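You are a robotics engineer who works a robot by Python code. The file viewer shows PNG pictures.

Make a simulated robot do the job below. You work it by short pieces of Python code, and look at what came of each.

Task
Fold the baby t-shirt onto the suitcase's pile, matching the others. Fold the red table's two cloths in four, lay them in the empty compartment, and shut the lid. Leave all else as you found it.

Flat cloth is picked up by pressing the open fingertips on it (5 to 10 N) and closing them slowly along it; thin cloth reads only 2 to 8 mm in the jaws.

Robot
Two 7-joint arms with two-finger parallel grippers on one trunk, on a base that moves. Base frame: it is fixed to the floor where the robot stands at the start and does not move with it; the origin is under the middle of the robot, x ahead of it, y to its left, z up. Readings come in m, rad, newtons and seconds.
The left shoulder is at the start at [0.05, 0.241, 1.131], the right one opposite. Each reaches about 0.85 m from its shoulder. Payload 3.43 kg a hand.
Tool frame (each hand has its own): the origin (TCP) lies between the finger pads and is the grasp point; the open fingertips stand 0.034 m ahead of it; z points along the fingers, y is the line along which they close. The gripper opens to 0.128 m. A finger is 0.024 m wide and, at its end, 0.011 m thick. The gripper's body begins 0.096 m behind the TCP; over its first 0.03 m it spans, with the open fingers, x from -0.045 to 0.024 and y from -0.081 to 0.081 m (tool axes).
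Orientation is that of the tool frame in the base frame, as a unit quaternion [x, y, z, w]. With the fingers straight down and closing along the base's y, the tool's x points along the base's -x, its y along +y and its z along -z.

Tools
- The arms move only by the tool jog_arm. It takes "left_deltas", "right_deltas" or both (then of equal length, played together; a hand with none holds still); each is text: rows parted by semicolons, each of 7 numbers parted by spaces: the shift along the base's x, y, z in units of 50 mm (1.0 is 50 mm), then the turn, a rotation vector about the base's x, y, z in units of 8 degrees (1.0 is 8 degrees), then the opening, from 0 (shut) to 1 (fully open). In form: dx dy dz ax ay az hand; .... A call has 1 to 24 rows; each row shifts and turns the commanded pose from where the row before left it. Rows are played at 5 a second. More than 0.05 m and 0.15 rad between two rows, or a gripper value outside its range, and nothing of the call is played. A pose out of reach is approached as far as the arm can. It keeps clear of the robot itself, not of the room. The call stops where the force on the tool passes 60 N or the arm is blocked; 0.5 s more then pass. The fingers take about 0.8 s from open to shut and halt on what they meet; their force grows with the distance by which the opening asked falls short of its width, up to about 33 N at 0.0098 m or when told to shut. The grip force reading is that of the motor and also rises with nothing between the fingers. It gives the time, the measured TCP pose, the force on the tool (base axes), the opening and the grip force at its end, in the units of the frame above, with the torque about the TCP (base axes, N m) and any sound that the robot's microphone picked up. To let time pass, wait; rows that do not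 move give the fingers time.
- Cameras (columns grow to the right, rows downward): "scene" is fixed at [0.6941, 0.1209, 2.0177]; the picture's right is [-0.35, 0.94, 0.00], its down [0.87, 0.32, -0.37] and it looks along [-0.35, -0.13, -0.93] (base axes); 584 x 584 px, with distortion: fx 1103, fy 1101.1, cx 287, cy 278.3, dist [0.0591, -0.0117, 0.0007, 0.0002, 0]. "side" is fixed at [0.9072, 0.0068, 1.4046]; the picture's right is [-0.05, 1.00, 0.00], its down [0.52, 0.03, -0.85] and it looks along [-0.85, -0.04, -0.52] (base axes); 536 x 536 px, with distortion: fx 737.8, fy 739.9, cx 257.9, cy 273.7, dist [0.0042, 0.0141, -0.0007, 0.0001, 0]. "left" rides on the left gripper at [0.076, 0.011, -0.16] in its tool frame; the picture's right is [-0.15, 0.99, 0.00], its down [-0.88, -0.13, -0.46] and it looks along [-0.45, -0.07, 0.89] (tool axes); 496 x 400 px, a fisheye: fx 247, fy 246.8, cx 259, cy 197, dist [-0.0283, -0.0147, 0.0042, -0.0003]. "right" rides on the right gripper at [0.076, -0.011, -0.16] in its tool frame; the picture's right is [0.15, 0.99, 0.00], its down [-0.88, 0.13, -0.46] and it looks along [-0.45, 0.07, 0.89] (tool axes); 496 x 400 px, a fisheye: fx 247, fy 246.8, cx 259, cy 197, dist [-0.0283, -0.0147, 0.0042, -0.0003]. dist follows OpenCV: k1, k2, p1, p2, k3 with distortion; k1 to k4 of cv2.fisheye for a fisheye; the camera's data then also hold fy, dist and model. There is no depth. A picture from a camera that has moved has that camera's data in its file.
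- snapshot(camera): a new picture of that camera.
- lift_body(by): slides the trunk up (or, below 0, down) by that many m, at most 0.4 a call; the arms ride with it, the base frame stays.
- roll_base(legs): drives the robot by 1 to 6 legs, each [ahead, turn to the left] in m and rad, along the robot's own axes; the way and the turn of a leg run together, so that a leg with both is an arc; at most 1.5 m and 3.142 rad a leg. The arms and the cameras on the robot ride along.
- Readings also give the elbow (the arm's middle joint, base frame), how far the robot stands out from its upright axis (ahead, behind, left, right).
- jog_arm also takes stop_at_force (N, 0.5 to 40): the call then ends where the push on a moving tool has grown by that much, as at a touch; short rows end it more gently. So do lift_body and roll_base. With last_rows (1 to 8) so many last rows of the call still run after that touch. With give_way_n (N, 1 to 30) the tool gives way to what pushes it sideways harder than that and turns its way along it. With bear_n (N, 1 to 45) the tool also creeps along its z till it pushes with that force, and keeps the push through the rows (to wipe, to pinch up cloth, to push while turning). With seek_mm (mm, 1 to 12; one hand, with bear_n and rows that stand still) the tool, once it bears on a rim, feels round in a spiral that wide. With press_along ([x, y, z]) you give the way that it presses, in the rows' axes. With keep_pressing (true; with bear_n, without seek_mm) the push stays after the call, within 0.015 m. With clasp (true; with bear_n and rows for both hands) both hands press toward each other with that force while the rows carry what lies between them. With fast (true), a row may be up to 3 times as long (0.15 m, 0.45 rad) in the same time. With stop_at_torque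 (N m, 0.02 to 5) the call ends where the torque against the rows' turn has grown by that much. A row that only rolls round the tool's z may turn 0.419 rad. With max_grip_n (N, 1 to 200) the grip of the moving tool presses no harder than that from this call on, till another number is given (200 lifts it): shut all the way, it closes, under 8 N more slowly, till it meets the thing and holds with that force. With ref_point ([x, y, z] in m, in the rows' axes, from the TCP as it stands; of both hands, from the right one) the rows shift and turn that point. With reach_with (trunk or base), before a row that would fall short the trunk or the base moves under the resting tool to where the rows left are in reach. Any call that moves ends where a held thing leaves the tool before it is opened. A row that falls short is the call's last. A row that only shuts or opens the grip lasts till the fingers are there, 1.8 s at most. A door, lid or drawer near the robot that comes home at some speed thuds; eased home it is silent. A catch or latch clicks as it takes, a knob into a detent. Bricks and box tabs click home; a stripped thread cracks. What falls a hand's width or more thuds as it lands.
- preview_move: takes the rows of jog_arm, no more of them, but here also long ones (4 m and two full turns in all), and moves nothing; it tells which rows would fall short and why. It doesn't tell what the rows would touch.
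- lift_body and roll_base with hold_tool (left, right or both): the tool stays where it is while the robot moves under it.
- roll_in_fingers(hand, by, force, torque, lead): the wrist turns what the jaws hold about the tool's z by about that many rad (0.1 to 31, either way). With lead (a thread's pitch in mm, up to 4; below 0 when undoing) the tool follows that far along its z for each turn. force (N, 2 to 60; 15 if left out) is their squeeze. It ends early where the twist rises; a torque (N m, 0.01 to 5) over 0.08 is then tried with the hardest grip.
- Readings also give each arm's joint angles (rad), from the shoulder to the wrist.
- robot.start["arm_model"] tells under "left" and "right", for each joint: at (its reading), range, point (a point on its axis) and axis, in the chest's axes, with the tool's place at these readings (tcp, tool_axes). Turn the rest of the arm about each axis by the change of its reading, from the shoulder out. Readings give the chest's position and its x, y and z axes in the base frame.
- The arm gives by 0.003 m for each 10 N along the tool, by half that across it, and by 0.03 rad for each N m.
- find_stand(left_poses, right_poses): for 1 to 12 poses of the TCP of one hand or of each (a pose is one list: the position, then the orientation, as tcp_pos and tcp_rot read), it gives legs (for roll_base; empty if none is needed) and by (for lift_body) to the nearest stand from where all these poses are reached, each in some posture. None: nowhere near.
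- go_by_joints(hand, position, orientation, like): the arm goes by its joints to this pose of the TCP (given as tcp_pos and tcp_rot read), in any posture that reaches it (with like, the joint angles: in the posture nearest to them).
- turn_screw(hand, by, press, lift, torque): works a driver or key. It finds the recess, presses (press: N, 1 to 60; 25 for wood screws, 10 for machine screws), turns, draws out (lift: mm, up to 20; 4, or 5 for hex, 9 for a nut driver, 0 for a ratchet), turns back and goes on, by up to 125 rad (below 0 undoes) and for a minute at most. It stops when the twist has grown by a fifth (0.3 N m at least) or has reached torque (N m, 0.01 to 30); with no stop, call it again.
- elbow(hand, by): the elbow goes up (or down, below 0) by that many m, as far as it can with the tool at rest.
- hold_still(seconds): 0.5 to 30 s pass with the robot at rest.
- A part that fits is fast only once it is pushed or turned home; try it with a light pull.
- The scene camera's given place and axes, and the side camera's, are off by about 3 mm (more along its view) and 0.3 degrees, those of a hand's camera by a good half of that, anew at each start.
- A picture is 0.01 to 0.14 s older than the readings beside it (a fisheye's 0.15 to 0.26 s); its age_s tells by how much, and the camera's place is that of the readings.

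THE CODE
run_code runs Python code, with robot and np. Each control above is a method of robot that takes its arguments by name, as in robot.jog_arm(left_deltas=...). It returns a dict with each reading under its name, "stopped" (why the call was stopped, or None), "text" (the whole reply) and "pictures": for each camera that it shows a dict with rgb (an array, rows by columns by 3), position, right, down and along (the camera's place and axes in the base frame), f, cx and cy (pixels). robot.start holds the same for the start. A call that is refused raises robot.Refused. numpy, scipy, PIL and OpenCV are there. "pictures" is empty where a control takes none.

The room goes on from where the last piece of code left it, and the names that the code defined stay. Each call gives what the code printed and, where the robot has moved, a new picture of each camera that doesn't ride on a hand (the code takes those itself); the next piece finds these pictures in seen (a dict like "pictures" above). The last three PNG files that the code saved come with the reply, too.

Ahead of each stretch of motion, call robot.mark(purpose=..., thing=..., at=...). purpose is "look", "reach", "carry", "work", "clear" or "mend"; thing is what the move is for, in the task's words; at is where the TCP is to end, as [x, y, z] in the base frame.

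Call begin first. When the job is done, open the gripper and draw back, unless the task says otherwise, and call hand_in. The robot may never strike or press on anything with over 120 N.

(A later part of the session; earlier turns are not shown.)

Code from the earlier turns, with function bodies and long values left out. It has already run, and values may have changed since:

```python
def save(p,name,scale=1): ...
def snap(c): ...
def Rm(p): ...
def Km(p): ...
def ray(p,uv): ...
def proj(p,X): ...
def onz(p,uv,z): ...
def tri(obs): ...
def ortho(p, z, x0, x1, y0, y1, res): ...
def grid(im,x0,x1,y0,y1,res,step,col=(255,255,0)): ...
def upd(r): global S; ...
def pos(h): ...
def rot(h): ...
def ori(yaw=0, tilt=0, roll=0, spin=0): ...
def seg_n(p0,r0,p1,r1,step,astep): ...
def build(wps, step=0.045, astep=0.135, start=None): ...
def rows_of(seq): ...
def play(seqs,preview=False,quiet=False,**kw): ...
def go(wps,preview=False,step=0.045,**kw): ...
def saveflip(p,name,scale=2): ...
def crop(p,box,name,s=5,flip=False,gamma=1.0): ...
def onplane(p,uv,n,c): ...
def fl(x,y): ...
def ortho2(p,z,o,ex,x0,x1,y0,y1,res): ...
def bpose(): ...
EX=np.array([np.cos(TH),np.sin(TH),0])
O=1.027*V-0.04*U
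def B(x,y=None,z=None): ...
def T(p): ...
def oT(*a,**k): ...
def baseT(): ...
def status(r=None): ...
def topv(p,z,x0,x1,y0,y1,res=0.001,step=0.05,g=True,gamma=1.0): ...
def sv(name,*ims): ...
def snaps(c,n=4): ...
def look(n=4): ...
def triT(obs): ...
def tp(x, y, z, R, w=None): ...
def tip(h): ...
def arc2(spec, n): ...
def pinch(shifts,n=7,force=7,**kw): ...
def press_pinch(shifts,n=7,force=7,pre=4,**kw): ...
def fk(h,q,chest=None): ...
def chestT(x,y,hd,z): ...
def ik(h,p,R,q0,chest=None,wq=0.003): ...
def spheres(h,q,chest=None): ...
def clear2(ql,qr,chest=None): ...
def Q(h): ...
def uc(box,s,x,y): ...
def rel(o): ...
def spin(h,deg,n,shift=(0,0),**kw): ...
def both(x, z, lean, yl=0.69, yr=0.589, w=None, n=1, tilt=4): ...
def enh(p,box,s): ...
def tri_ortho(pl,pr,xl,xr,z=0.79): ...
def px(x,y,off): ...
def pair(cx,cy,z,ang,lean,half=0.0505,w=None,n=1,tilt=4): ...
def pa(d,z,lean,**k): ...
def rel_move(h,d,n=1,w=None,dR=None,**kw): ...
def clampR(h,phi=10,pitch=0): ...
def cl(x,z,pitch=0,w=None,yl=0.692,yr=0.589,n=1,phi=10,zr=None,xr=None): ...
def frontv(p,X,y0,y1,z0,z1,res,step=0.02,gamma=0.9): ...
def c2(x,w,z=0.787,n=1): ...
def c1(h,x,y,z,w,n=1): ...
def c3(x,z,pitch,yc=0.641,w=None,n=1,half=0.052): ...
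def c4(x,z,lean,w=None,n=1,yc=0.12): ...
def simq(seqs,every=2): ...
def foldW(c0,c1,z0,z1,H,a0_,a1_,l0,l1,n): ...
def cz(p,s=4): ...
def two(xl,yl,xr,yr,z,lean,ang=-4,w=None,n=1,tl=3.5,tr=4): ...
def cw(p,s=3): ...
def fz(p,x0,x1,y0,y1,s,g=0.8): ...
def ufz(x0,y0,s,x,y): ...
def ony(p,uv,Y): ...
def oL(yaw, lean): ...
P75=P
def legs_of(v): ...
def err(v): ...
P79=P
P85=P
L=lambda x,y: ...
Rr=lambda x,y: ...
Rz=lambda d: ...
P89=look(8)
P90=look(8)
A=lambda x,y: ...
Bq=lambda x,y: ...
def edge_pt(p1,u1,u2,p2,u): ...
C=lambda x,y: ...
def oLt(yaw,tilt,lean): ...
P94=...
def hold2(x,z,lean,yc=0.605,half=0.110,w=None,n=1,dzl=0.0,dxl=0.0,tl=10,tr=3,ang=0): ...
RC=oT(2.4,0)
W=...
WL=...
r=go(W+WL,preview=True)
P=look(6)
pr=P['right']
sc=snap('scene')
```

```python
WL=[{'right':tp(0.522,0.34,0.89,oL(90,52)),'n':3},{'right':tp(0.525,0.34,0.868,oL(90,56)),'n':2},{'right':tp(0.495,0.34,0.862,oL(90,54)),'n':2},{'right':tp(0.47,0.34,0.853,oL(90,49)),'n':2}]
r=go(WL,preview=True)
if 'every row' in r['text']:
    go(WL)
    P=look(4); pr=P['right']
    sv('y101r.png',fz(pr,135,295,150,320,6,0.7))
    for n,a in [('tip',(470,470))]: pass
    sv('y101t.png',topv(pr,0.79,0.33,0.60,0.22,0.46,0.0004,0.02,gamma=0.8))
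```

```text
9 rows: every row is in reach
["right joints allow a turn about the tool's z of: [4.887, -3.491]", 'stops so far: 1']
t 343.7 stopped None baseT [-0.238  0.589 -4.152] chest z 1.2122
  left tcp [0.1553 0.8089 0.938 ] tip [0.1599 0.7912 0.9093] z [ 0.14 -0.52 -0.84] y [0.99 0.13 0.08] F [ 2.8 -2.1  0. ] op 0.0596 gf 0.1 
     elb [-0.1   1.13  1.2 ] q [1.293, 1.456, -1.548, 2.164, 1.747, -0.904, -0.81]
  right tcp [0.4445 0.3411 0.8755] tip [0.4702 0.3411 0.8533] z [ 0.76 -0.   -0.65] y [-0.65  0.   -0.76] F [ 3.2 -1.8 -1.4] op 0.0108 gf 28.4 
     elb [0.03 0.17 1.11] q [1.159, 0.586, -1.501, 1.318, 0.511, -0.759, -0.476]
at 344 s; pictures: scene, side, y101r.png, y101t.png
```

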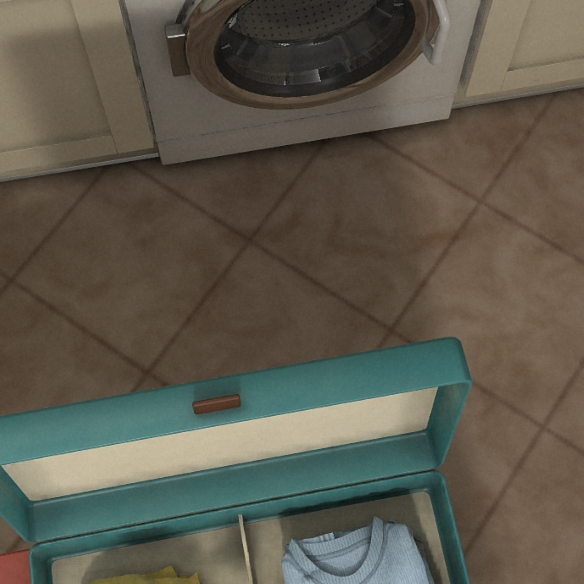

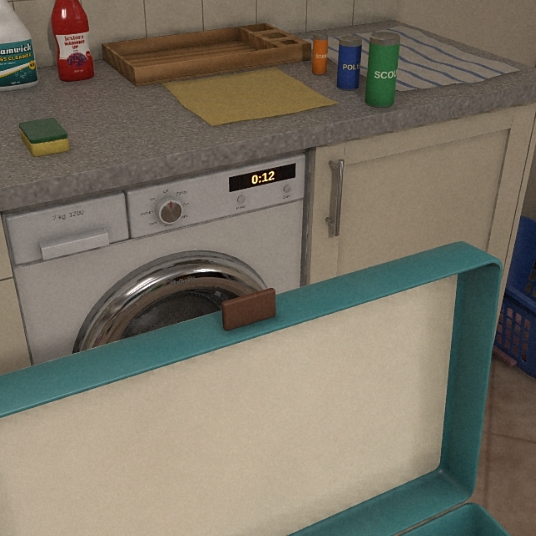

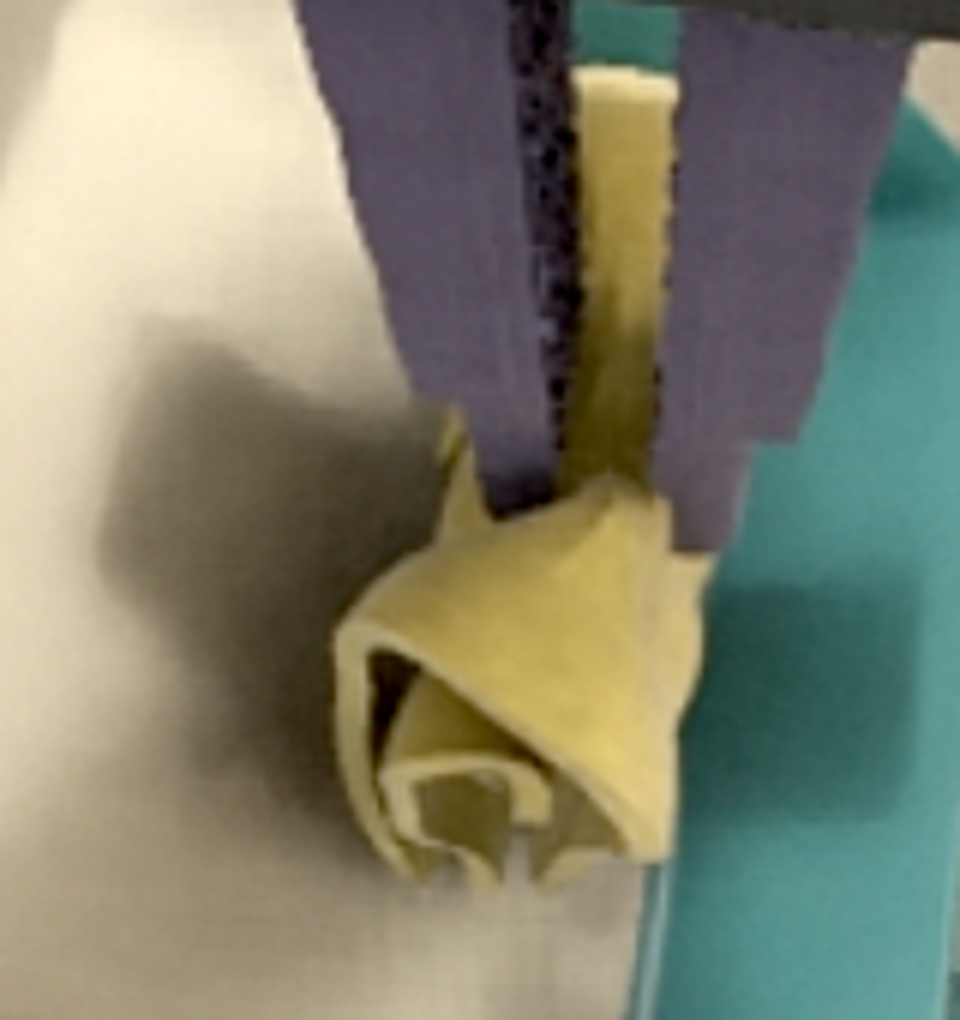

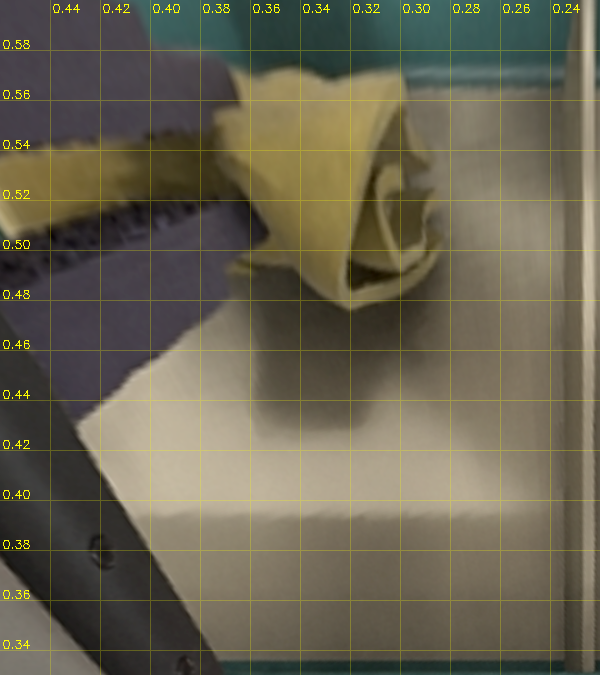

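```python
WL=[{'right':tp(0.447,0.34,0.838,oL(90,43)),'n':2},{'right':tp(0.428,0.34,0.82,oL(90,37)),'n':2},{'right':tp(0.417,0.34,0.805,oL(90,32)),'n':2}]
go(WL)
P=look(4); pr=P['right']
sv('y102r.png',fz(pr,155,335,150,320,6,0.7))
```

```text
["right joints allow a turn about the tool's z of: [4.887, -2.618]", 'stops so far: 1']
t 345.5 stopped None baseT [-0.238  0.589 -4.152] chest z 1.2127
  left tcp [0.1554 0.8088 0.938 ] tip [0.16   0.7911 0.9093] z [ 0.14 -0.52 -0.84] y [0.99 0.13 0.08] F [ 2.8 -2.1  0.1] op 0.0596 gf 0.0 
     elb [-0.1   1.13  1.2 ] q [1.292, 1.456, -1.55, 2.164, 1.747, -0.904, -0.81]
  right tcp [0.3993 0.34   0.8347] tip [0.4171 0.34   0.8058] z [ 0.53  0.   -0.85] y [-0.85  0.   -0.53] F [ 1.7 -2.9 -1.8] op 0.0106 gf 28.6 
     elb [0.03 0.18 1.12] q [1.21, 0.571, -1.559, 1.276, 0.908, -0.899, -0.712]
at 345 s; pictures: scene, side, y102r.png
```

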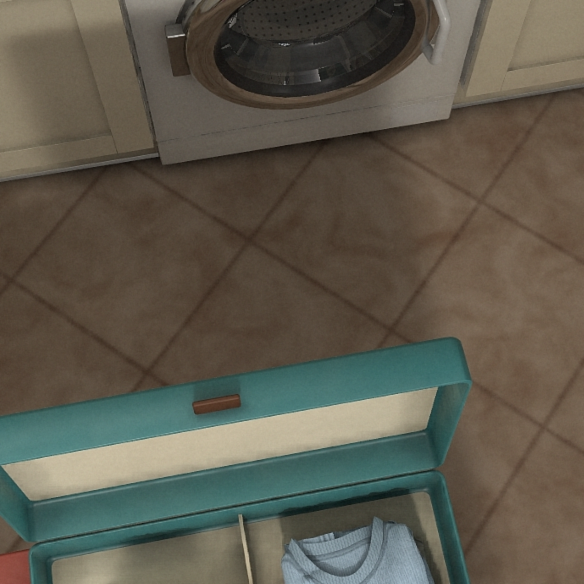

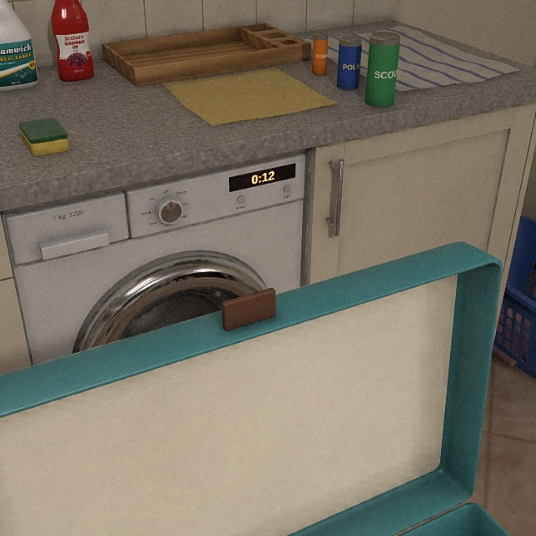

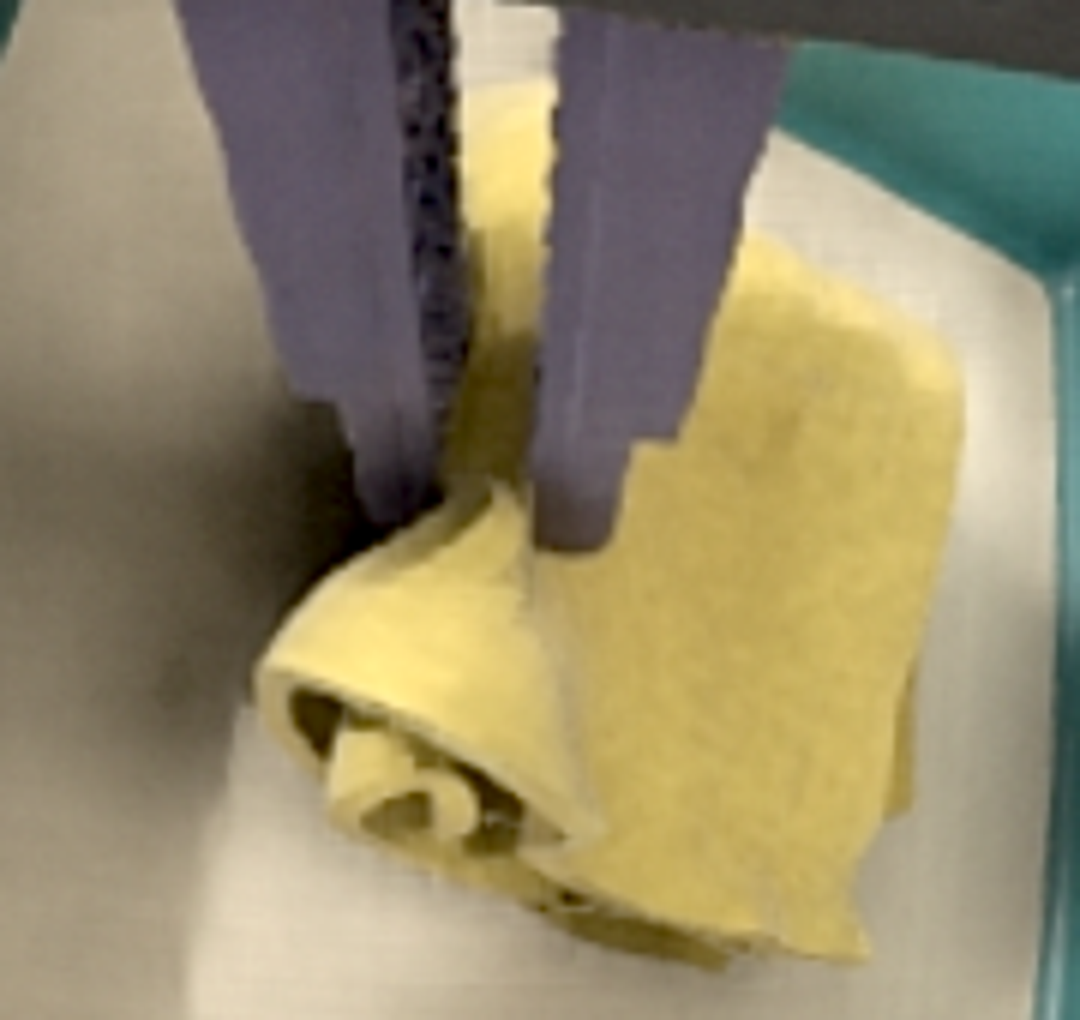

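```python
robot.mark(purpose='clear',thing='yellow cloth',at=B(0.39,0.37,0.97).tolist())
WL=[{'right':tp(0.413,0.34,0.808,oL(90,31),0.028),'n':2},{'right':tp(0.398,0.34,0.815,oL(90,27),0.03),'n':2},{'right':tp(0.386,0.34,0.84,oL(90,22),0.032),'n':2},{'right':tp(0.385,0.345,0.885,oL(88,20),0.05),'n':2},{'right':tp(0.41,0.37,0.94,oL(75,22),0.09),'n':2}]
go(WL)
P=look(6); pr=P['right']; P103=P
sv('y103r.png',fz(pr,155,335,160,330,6,0.7))
sv('y103t.png',topv(pr,0.80,0.33,0.60,0.22,0.46,0.0004,0.02,gamma=0.8))
```

```text
["right joints allow a turn about the tool's z of: [4.363, -2.443]", 'stops so far: 1']
t 347.8 stopped None baseT [-0.238  0.589 -4.152] chest z 1.212
  left tcp [0.1554 0.8089 0.938 ] tip [0.16   0.7913 0.9093] z [ 0.14 -0.52 -0.84] y [0.99 0.13 0.08] F [ 2.7 -1.9  0.2] op 0.0596 gf 0.0 
     elb [-0.1   1.13  1.2 ] q [1.293, 1.457, -1.548, 2.164, 1.747, -0.906, -0.81]
  right tcp [0.397  0.3705 0.9708] tip [0.4096 0.3703 0.9393] z [ 0.37 -0.01 -0.93] y [-0.9   0.26 -0.36] F [ 4.2 -1.9 -1.1] op 0.0898 gf 0.0 
     elb [0.06 0.2  1.18] q [1.456, 0.49, -1.445, 1.255, 1.203, -1.314, -0.599]
at 348 s; pictures: scene, side, y103r.png, y103t.png
```

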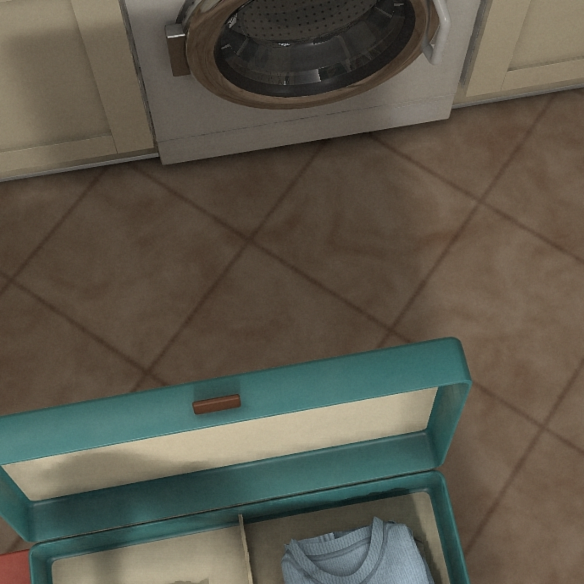

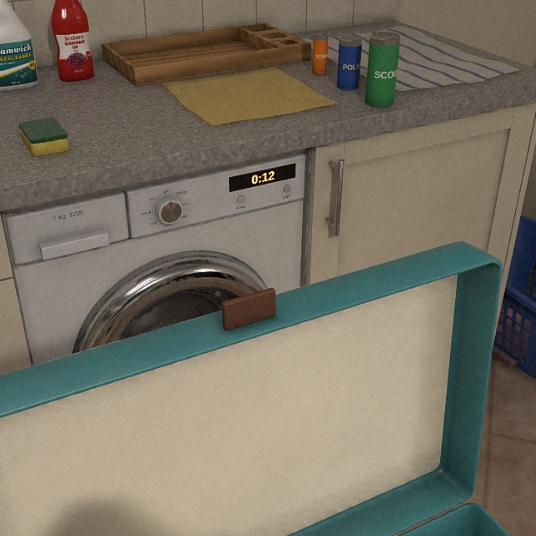

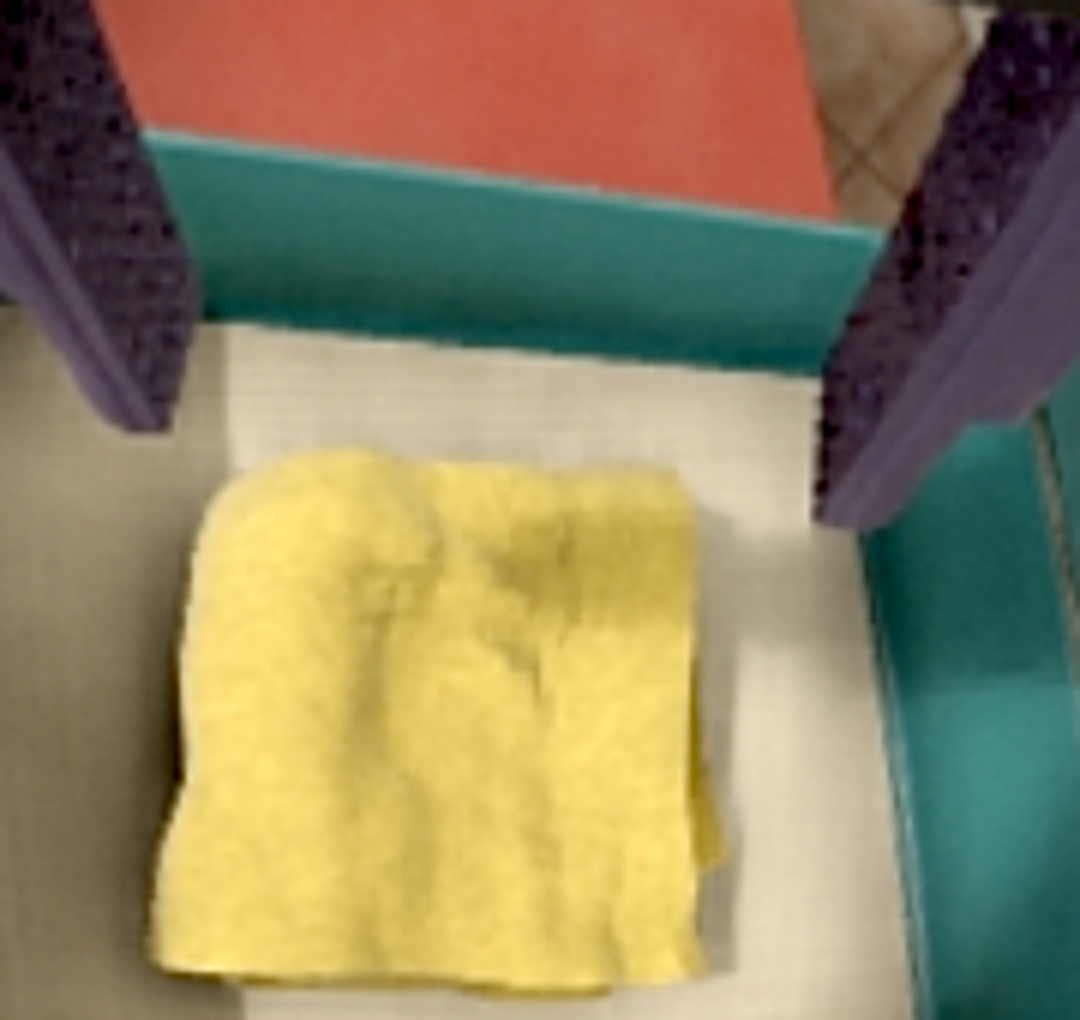

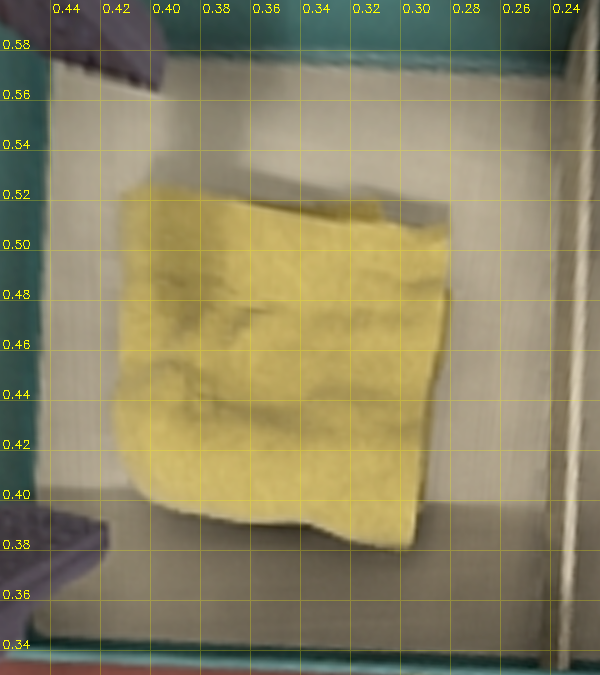

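```python
def gv(p,z=0.80,res=0.0006,g=1.0):
    im=ortho2(p,z,O,EX,0.30,0.60,0.66,0.96,res).astype(float)
    im=np.clip(im*230/np.percentile(im,99),0,255).astype(np.uint8)
    return grid(im,0.30,0.60,0.66,0.96,res,0.02)
sv('g104a.png',gv(P90['right']),gv(P94['left']),gv(P85['left']))
sv('g104b.png',gv(P79['left']),gv(P75['left']),gv(P89['left']))
for n,p in [('90r',P90['right']),('94l',P94['left']),('85l',P85['left']),('79l',P79['left']),('75l',P75['left']),('89l',P89['left'])]: print(n,T(p['position']).round(3))
```

```text
90r [0.306 0.429 1.295]
94l [0.135 0.822 1.201]
85l [0.037 0.708 1.184]
79l [0.129 0.832 1.11 ]
75l [0.094 0.531 1.164]
89l [0.067 0.97  1.016]
at 348 s; pictures: g104a.png, g104b.png
```

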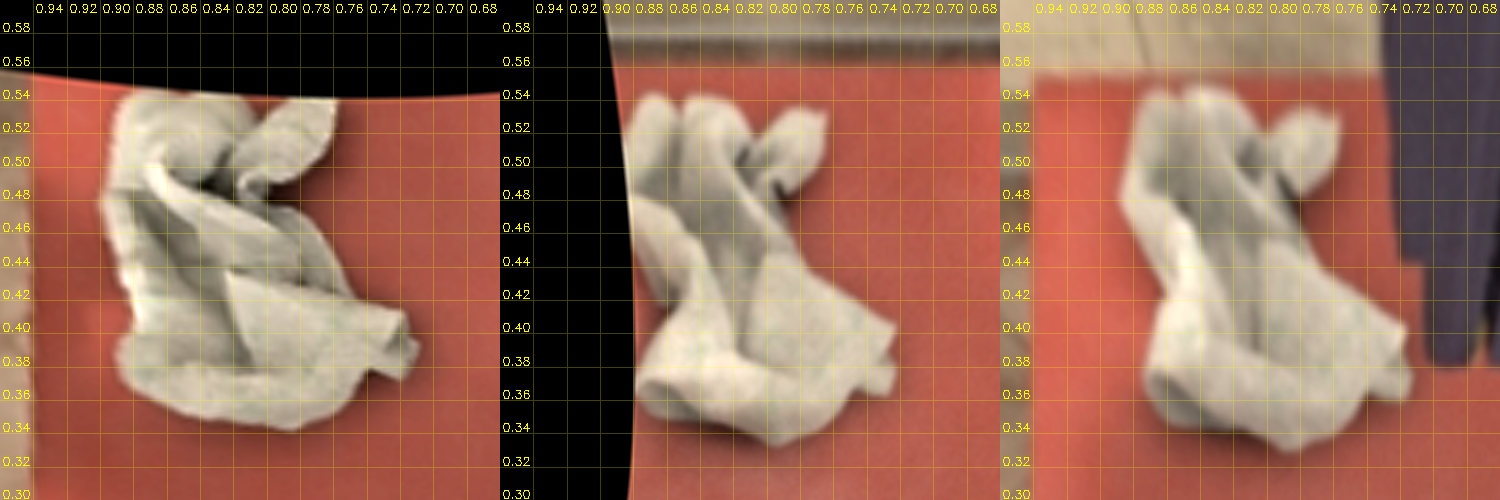

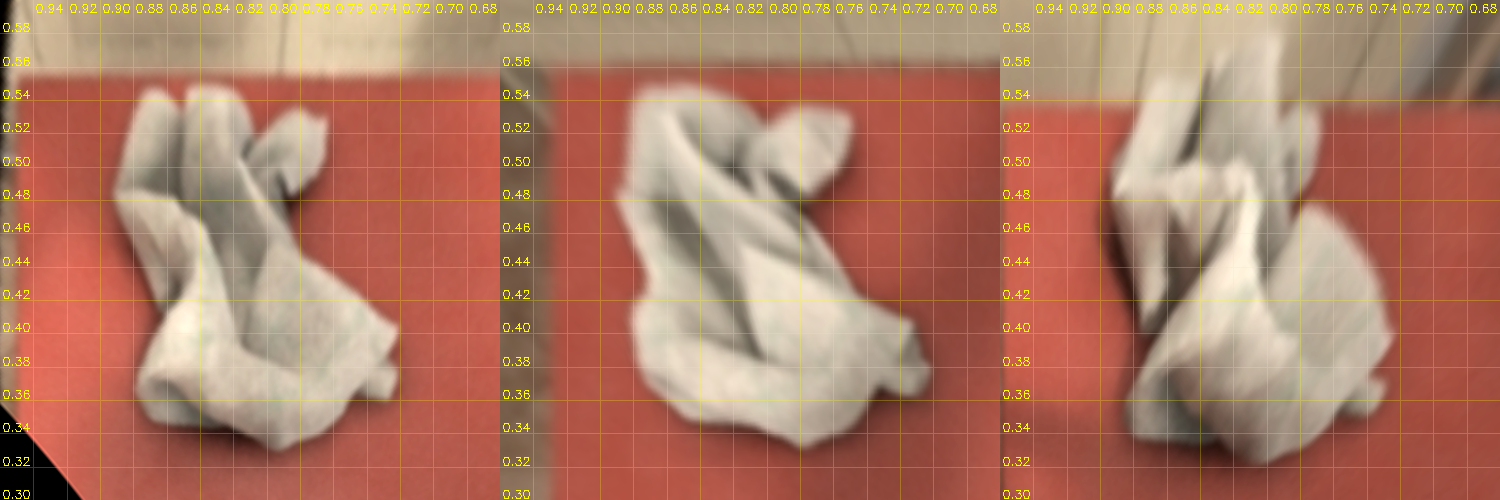

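```python
robot.mark(purpose='reach',thing='grey cloth',at=B(0.41,0.80,0.93).tolist())
W=[{'left':tp(0.42,0.80,0.905,oL(0,27),0.07),'right':tp(0.385,0.63,0.885,oT(58,42),0.09),'n':8}]
print(simq(build(W),every=2)); r=go(W,preview=True)
if 'every row' in r['text']:
    go(W)
    P=look(8); P105=P
    sv('g105l.png',fz(P['left'],140,340,140,360,5,1.3)); sv('g105r.png',fz(P['right'],150,340,135,290,6,1.2))
```

```text
[(1, 0.384, np.float64(0.0)), (3, 0.339, np.float64(0.0)), (5, 0.288, np.float64(0.0)), (7, 0.219, np.float64(0.0)), (9, 0.159, np.float64(0.0)), (11, 0.124, np.float64(0.0)), (11, 0.124, np.float64(0.0))]
11 rows: every row is in reach
["left joints allow a turn about the tool's z of: [4.014, -3.142]", "right joints allow a turn about the tool's z of: [3.665, -2.618]", 'stops so far: 1']
t 350.6 stopped None baseT [-0.238  0.589 -4.152] chest z 1.2116
  left tcp [0.405  0.8006 0.9358] tip [0.4204 0.8005 0.9055] z [ 0.45 -0.   -0.89] y [-0.    1.   -0.01] F [ 0.7  1.4 -0.6] op 0.0706 gf 0.1 
     elb [0.08 1.01 1.17] q [1.388, 0.75, -1.504, 1.494, 1.08, -1.19, 0.906]
  right tcp [0.373  0.6104 0.9103] tip [0.3851 0.6298 0.8851] z [ 0.36  0.57 -0.74] y [-0.85  0.53 -0.  ] F [ 0.8 -3.3  0.2] op 0.0898 gf 0.0 
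     elb [0.07 0.27 1.09] q [1.152, 0.241, -1.286, 1.187, 1.306, -0.855, -0.265]
at 351 s; pictures: scene, side, g105l.png, g105r.png
```

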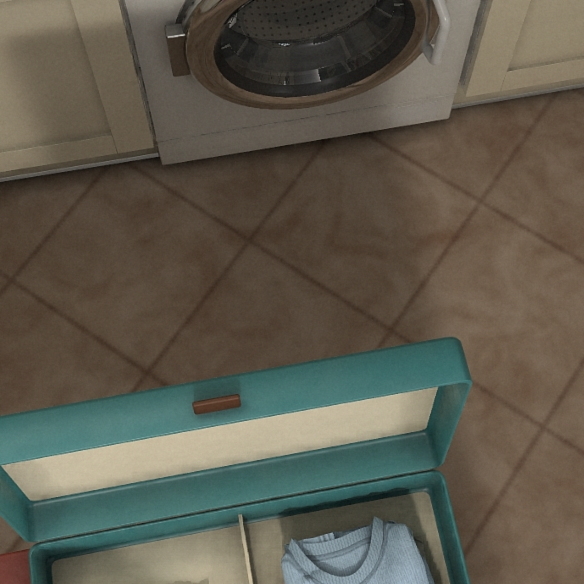

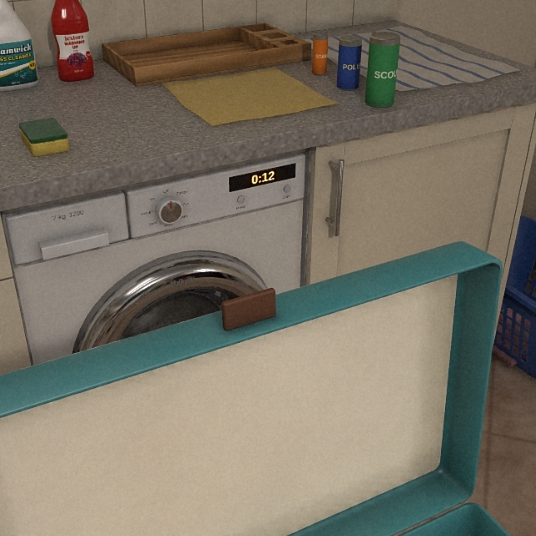

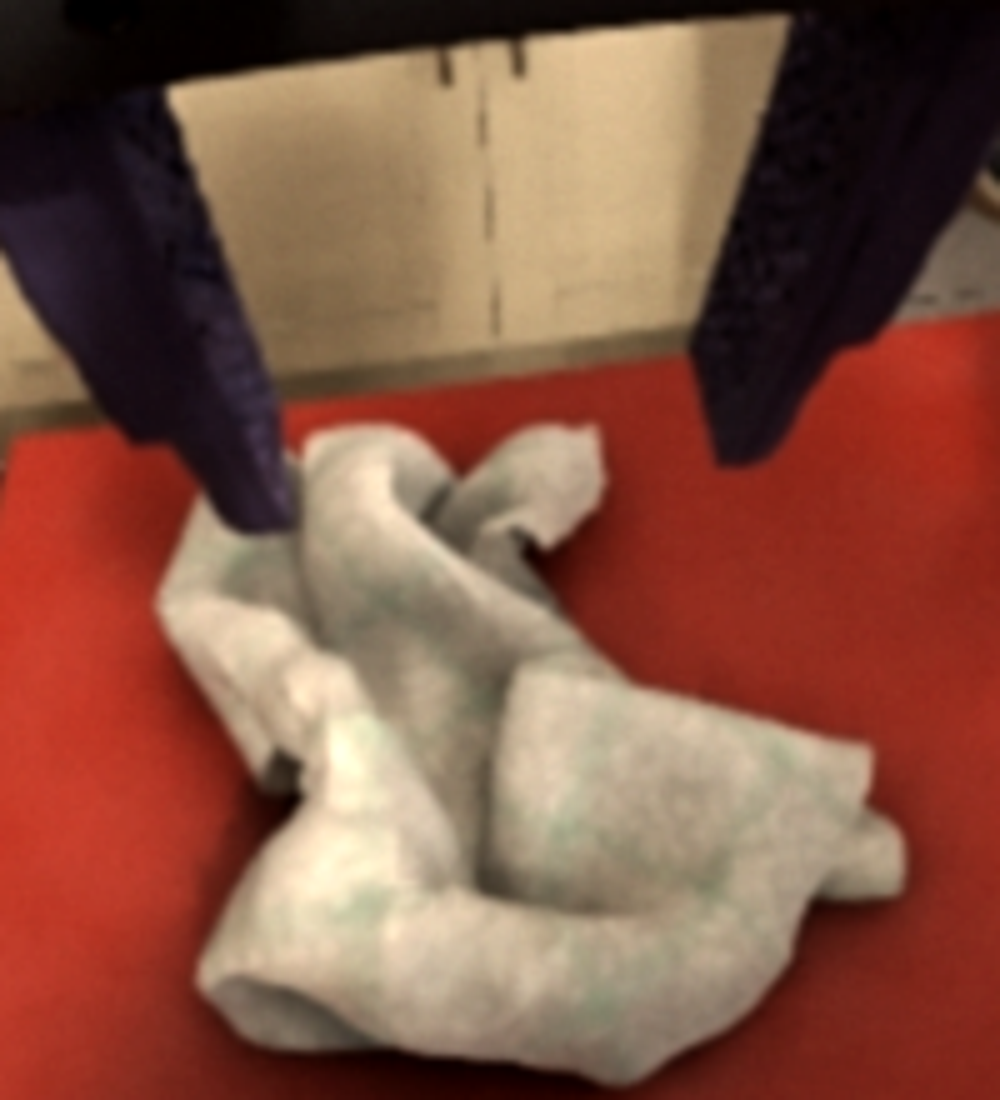

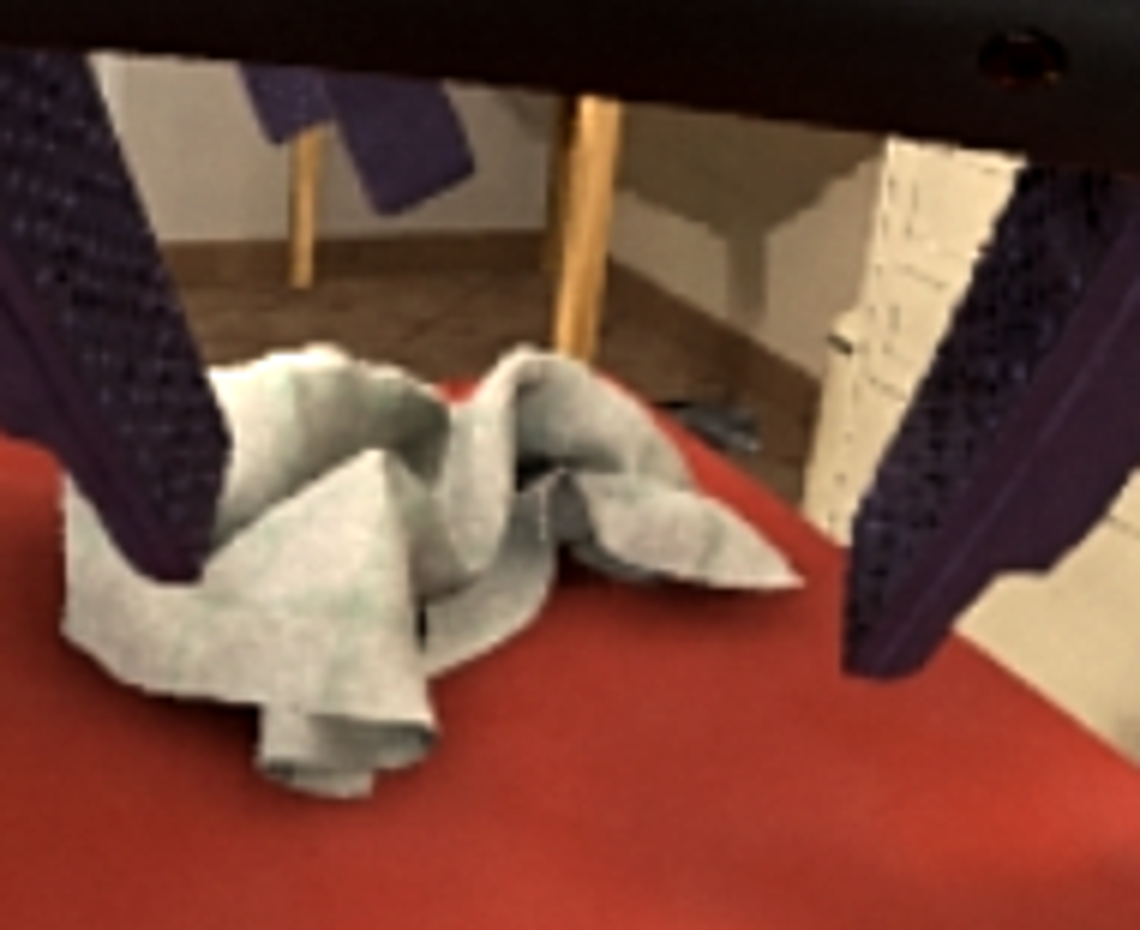

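```python
L=lambda x,y: ufz(140,140,5,x,y); Rr=lambda x,y: ufz(150,135,6,x,y)
for n,a,b in [('tip',(597,428),(803,583)),('edge near',(545,548),(600,550)),('edge near2',(606,485),(700,585)),('arch',(510,520),(565,475)),('far top',(535,427),(700,497)),('apex',(520,668),(378,452)),('near end',(868,748),(432,722))]:
    print(n,triT([(P105['left'],L(*a)),(P105['right'],Rr(*b))]))
sv('g106.png',fz(P105['left'],215,275,210,270,12,1.2),fz(P105['right'],230,290,195,255,12,1.1))
def gv2(p,z):
    im=ortho2(p,z,O,EX,0.45,0.57,0.73,0.85,0.00025).astype(float)
    im=np.clip(im*230/np.percentile(im,99),0,255).astype(np.uint8)
    return grid(im,0.45,0.57,0.73,0.85,0.00025,0.01)
sv('g106t.png',gv2(P105['left'],0.797),gv2(P105['right'],0.797),gv2(P90['right'],0.797))
```

```text
tip (array([0.5464, 0.7573, 0.7888]), [[0.0, 0.4], [0.2, -0.2]])
edge near (array([0.4927, 0.7823, 0.7951]), [[-0.0, -0.1], [-0.1, 0.1]])
edge near2 (array([0.5142, 0.7609, 0.7929]), [[-0.1, -1.0], [-0.6, 0.6]])
arch (array([0.4847, 0.7921, 0.8151]), [[-0.0, -0.7], [-0.4, 0.3]])
far top (array([0.523 , 0.7796, 0.8105]), [[-0.1, -1.2], [-0.7, 0.7]])
apex (array([0.4304, 0.7971, 0.8245]), [[-0.0, -0.3], [-0.2, 0.1]])
near end (array([0.413 , 0.7162, 0.7939]), [[0.2, 1.1], [0.9, -0.6]])
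at 351 s; pictures: g106.png, g106t.png
```

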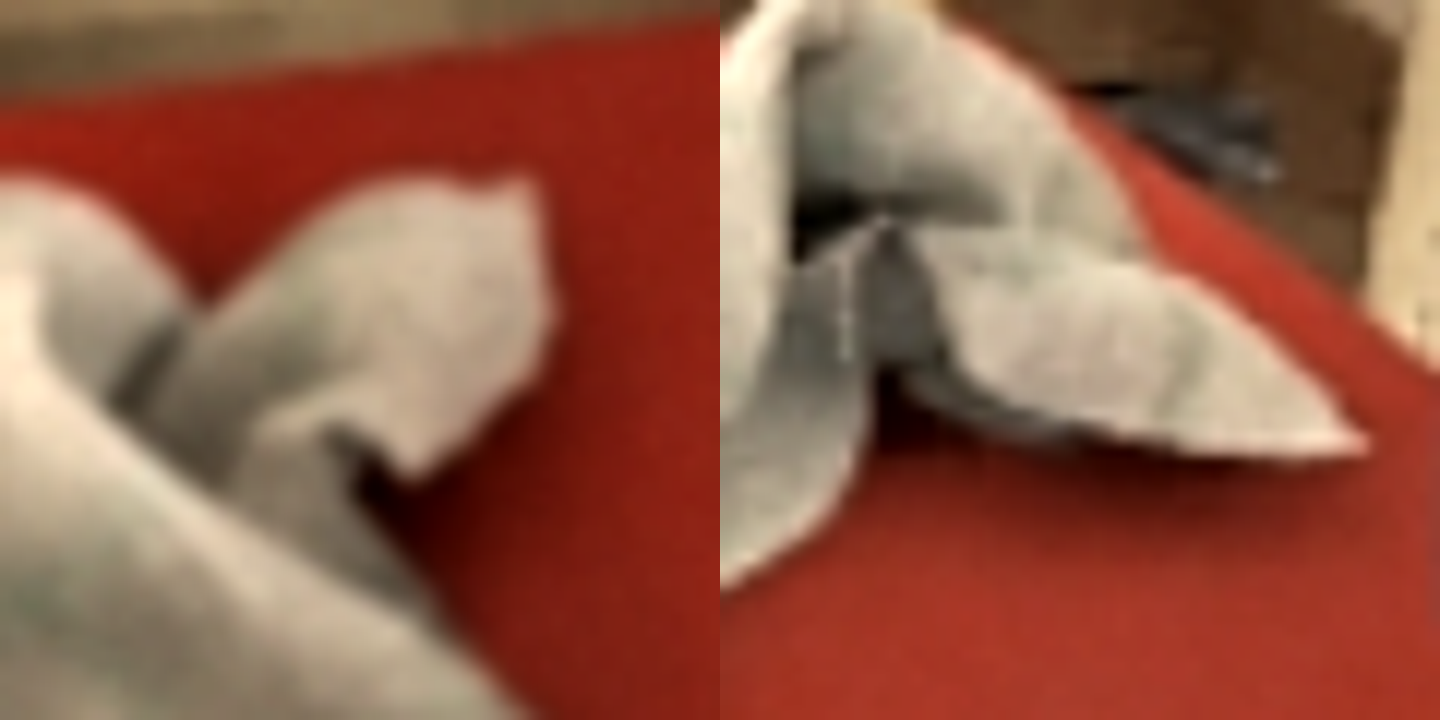

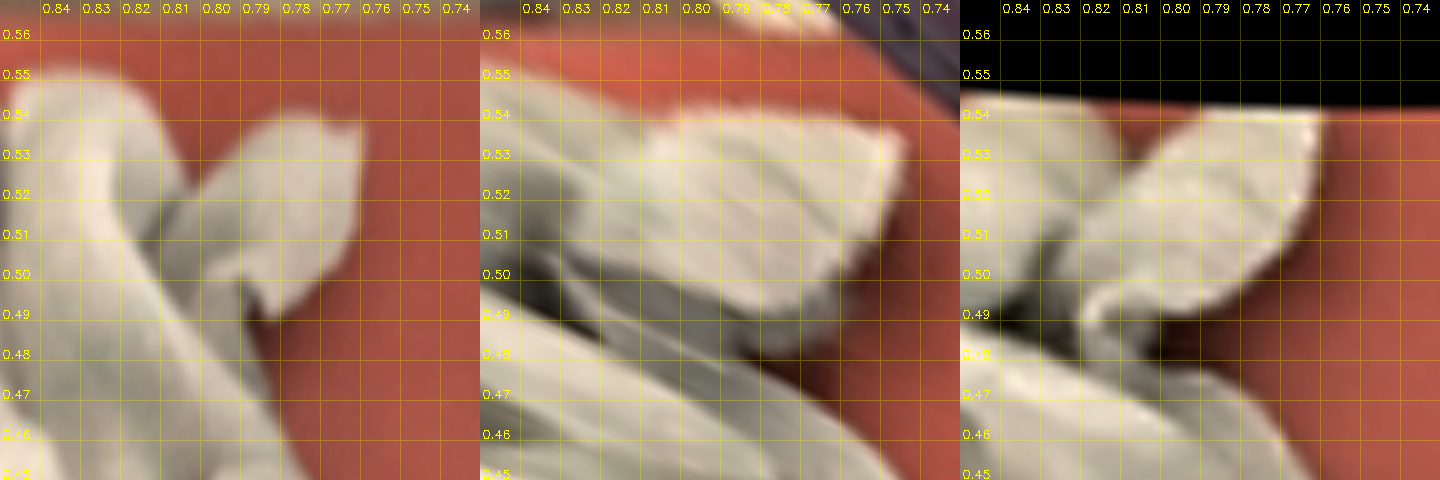

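```python
robot.mark(purpose='reach',thing='grey cloth',at=B(0.512,0.781,0.816).tolist())
RG=oT(-34,38)
W=[{'left':tp(0.495,0.785,0.86,oT(-24,36),0.05),'right':tp(0.35,0.585,0.885,oT(52,45),0.09),'n':3},{'left':tp(0.522,0.774,0.818,RG,0.046),'right':tp(0.345,0.58,0.885,oT(52,45),0.09),'n':3}]
W2=[{'left':tp(0.530,0.769,0.7895,RG,0.046),'n':3}]
print(simq(build(W),every=2)); r=go(W+W2,preview=True)
if 'every row' in r['text']:
    go(W)
    P=look(6); P107=P
    sv('g107.png',fz(P['left'],175,315,160,300,6,1.2),fz(P['right'],200,305,165,270,8,1.1))
    print(proj(P['left'],np.array([B(0.5464,0.7573,0.7888),B(0.523,0.774,0.80)])))
```

```text
[(1, 0.142, np.float64(0.0)), (3, 0.155, np.float64(0.0)), (5, 0.168, np.float64(0.0)), (7, 0.174, np.float64(0.0)), (7, 0.174, np.float64(0.0))]
10 rows: every row is in reach
["left joints allow a turn about the tool's z of: [2.443, -3.491]", "right joints allow a turn about the tool's z of: [3.665, -6.283]", 'stops so far: 1']
t 352.7 stopped None baseT [-0.238  0.589 -4.152] chest z 1.2114
  left tcp [0.5042 0.7859 0.8447] tip [0.5217 0.7743 0.8179] z [ 0.51 -0.34 -0.79] y [0.56 0.83 0.  ] F [1.2 0.1 0.6] op 0.0455 gf 0.0 
     elb [0.1  0.94 1.11] q [1.178, 0.489, -1.358, 0.73, 1.587, -0.7, -0.429]
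  right tcp [0.3305 0.561  0.9091] tip [0.3453 0.58   0.8851] z [ 0.43  0.56 -0.71] y [-0.79  0.61 -0.  ] F [ 2.3 -2.2 -1.9] op 0.0898 gf 0.1 
     elb [0.03 0.2  1.08] q [1.061, 0.485, -1.285, 1.553, 1.108, -0.806, 0.017]
[[258.1457 163.9975]
 [256.5288 157.3698]]
at 353 s; pictures: scene, side, g107.png
```

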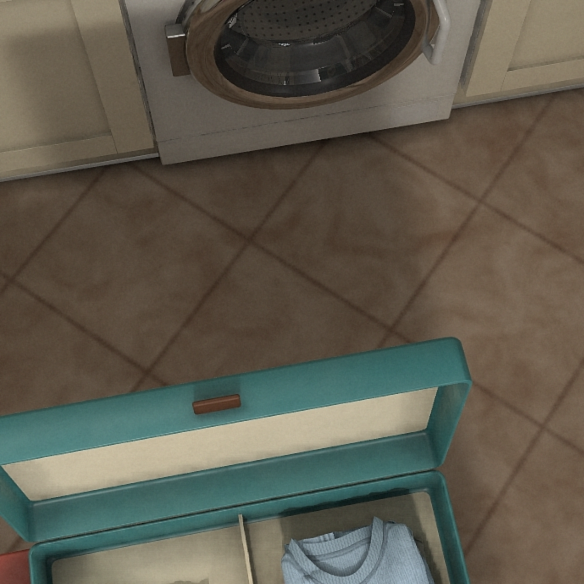

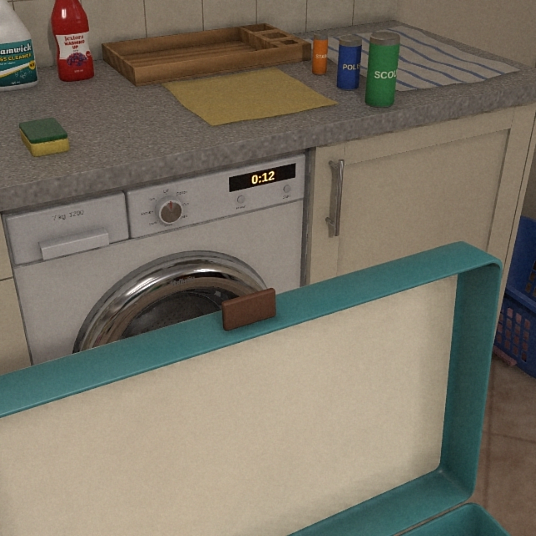

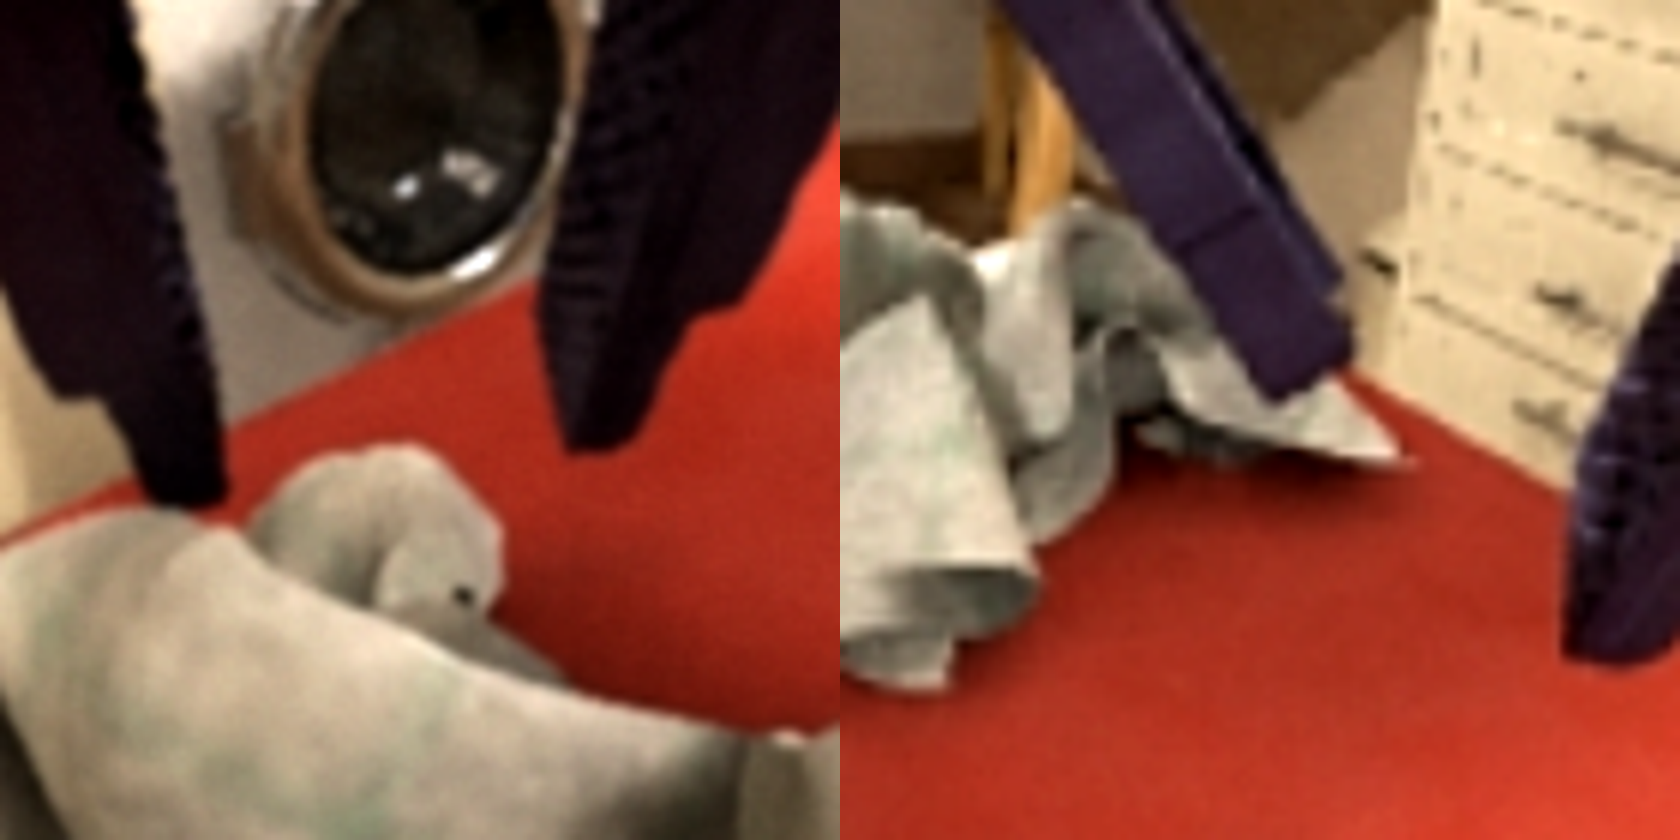

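```python
go(W2+[{'left':(None,None,0.0),'n':5},{'left':(None,None,0.0),'n':2}])
P=look(4)
sv('g108.png',fz(P['left'],175,315,160,300,6,1.2),fz(P['right'],200,305,165,270,8,1.1))
```

```text
["left joints allow a turn about the tool's z of: [2.269, -3.665]", 'stops so far: 1']
t 360.9 stopped None baseT [-0.238  0.589 -4.152] chest z 1.2114
  left tcp [0.5122 0.7806 0.8161] tip [0.5296 0.7688 0.7893] z [ 0.51 -0.35 -0.79] y [0.56 0.83 0.  ] F [ 1.7 -0.5  0.1] op 0.0026 gf 13.5 
     elb [0.11 0.9  1.09] q [1.145, 0.356, -1.283, 0.483, 1.662, -0.695, -0.641]
  right tcp [0.3306 0.5611 0.9092] tip [0.3453 0.5801 0.8852] z [ 0.43  0.56 -0.71] y [-0.79  0.61 -0.  ] F [ 2.  -1.5 -1.7] op 0.0898 gf 0.2 
     elb [0.03 0.2  1.08] q [1.061, 0.485, -1.285, 1.553, 1.11, -0.806, 0.016]
at 361 s; pictures: scene, side, g108.png
```

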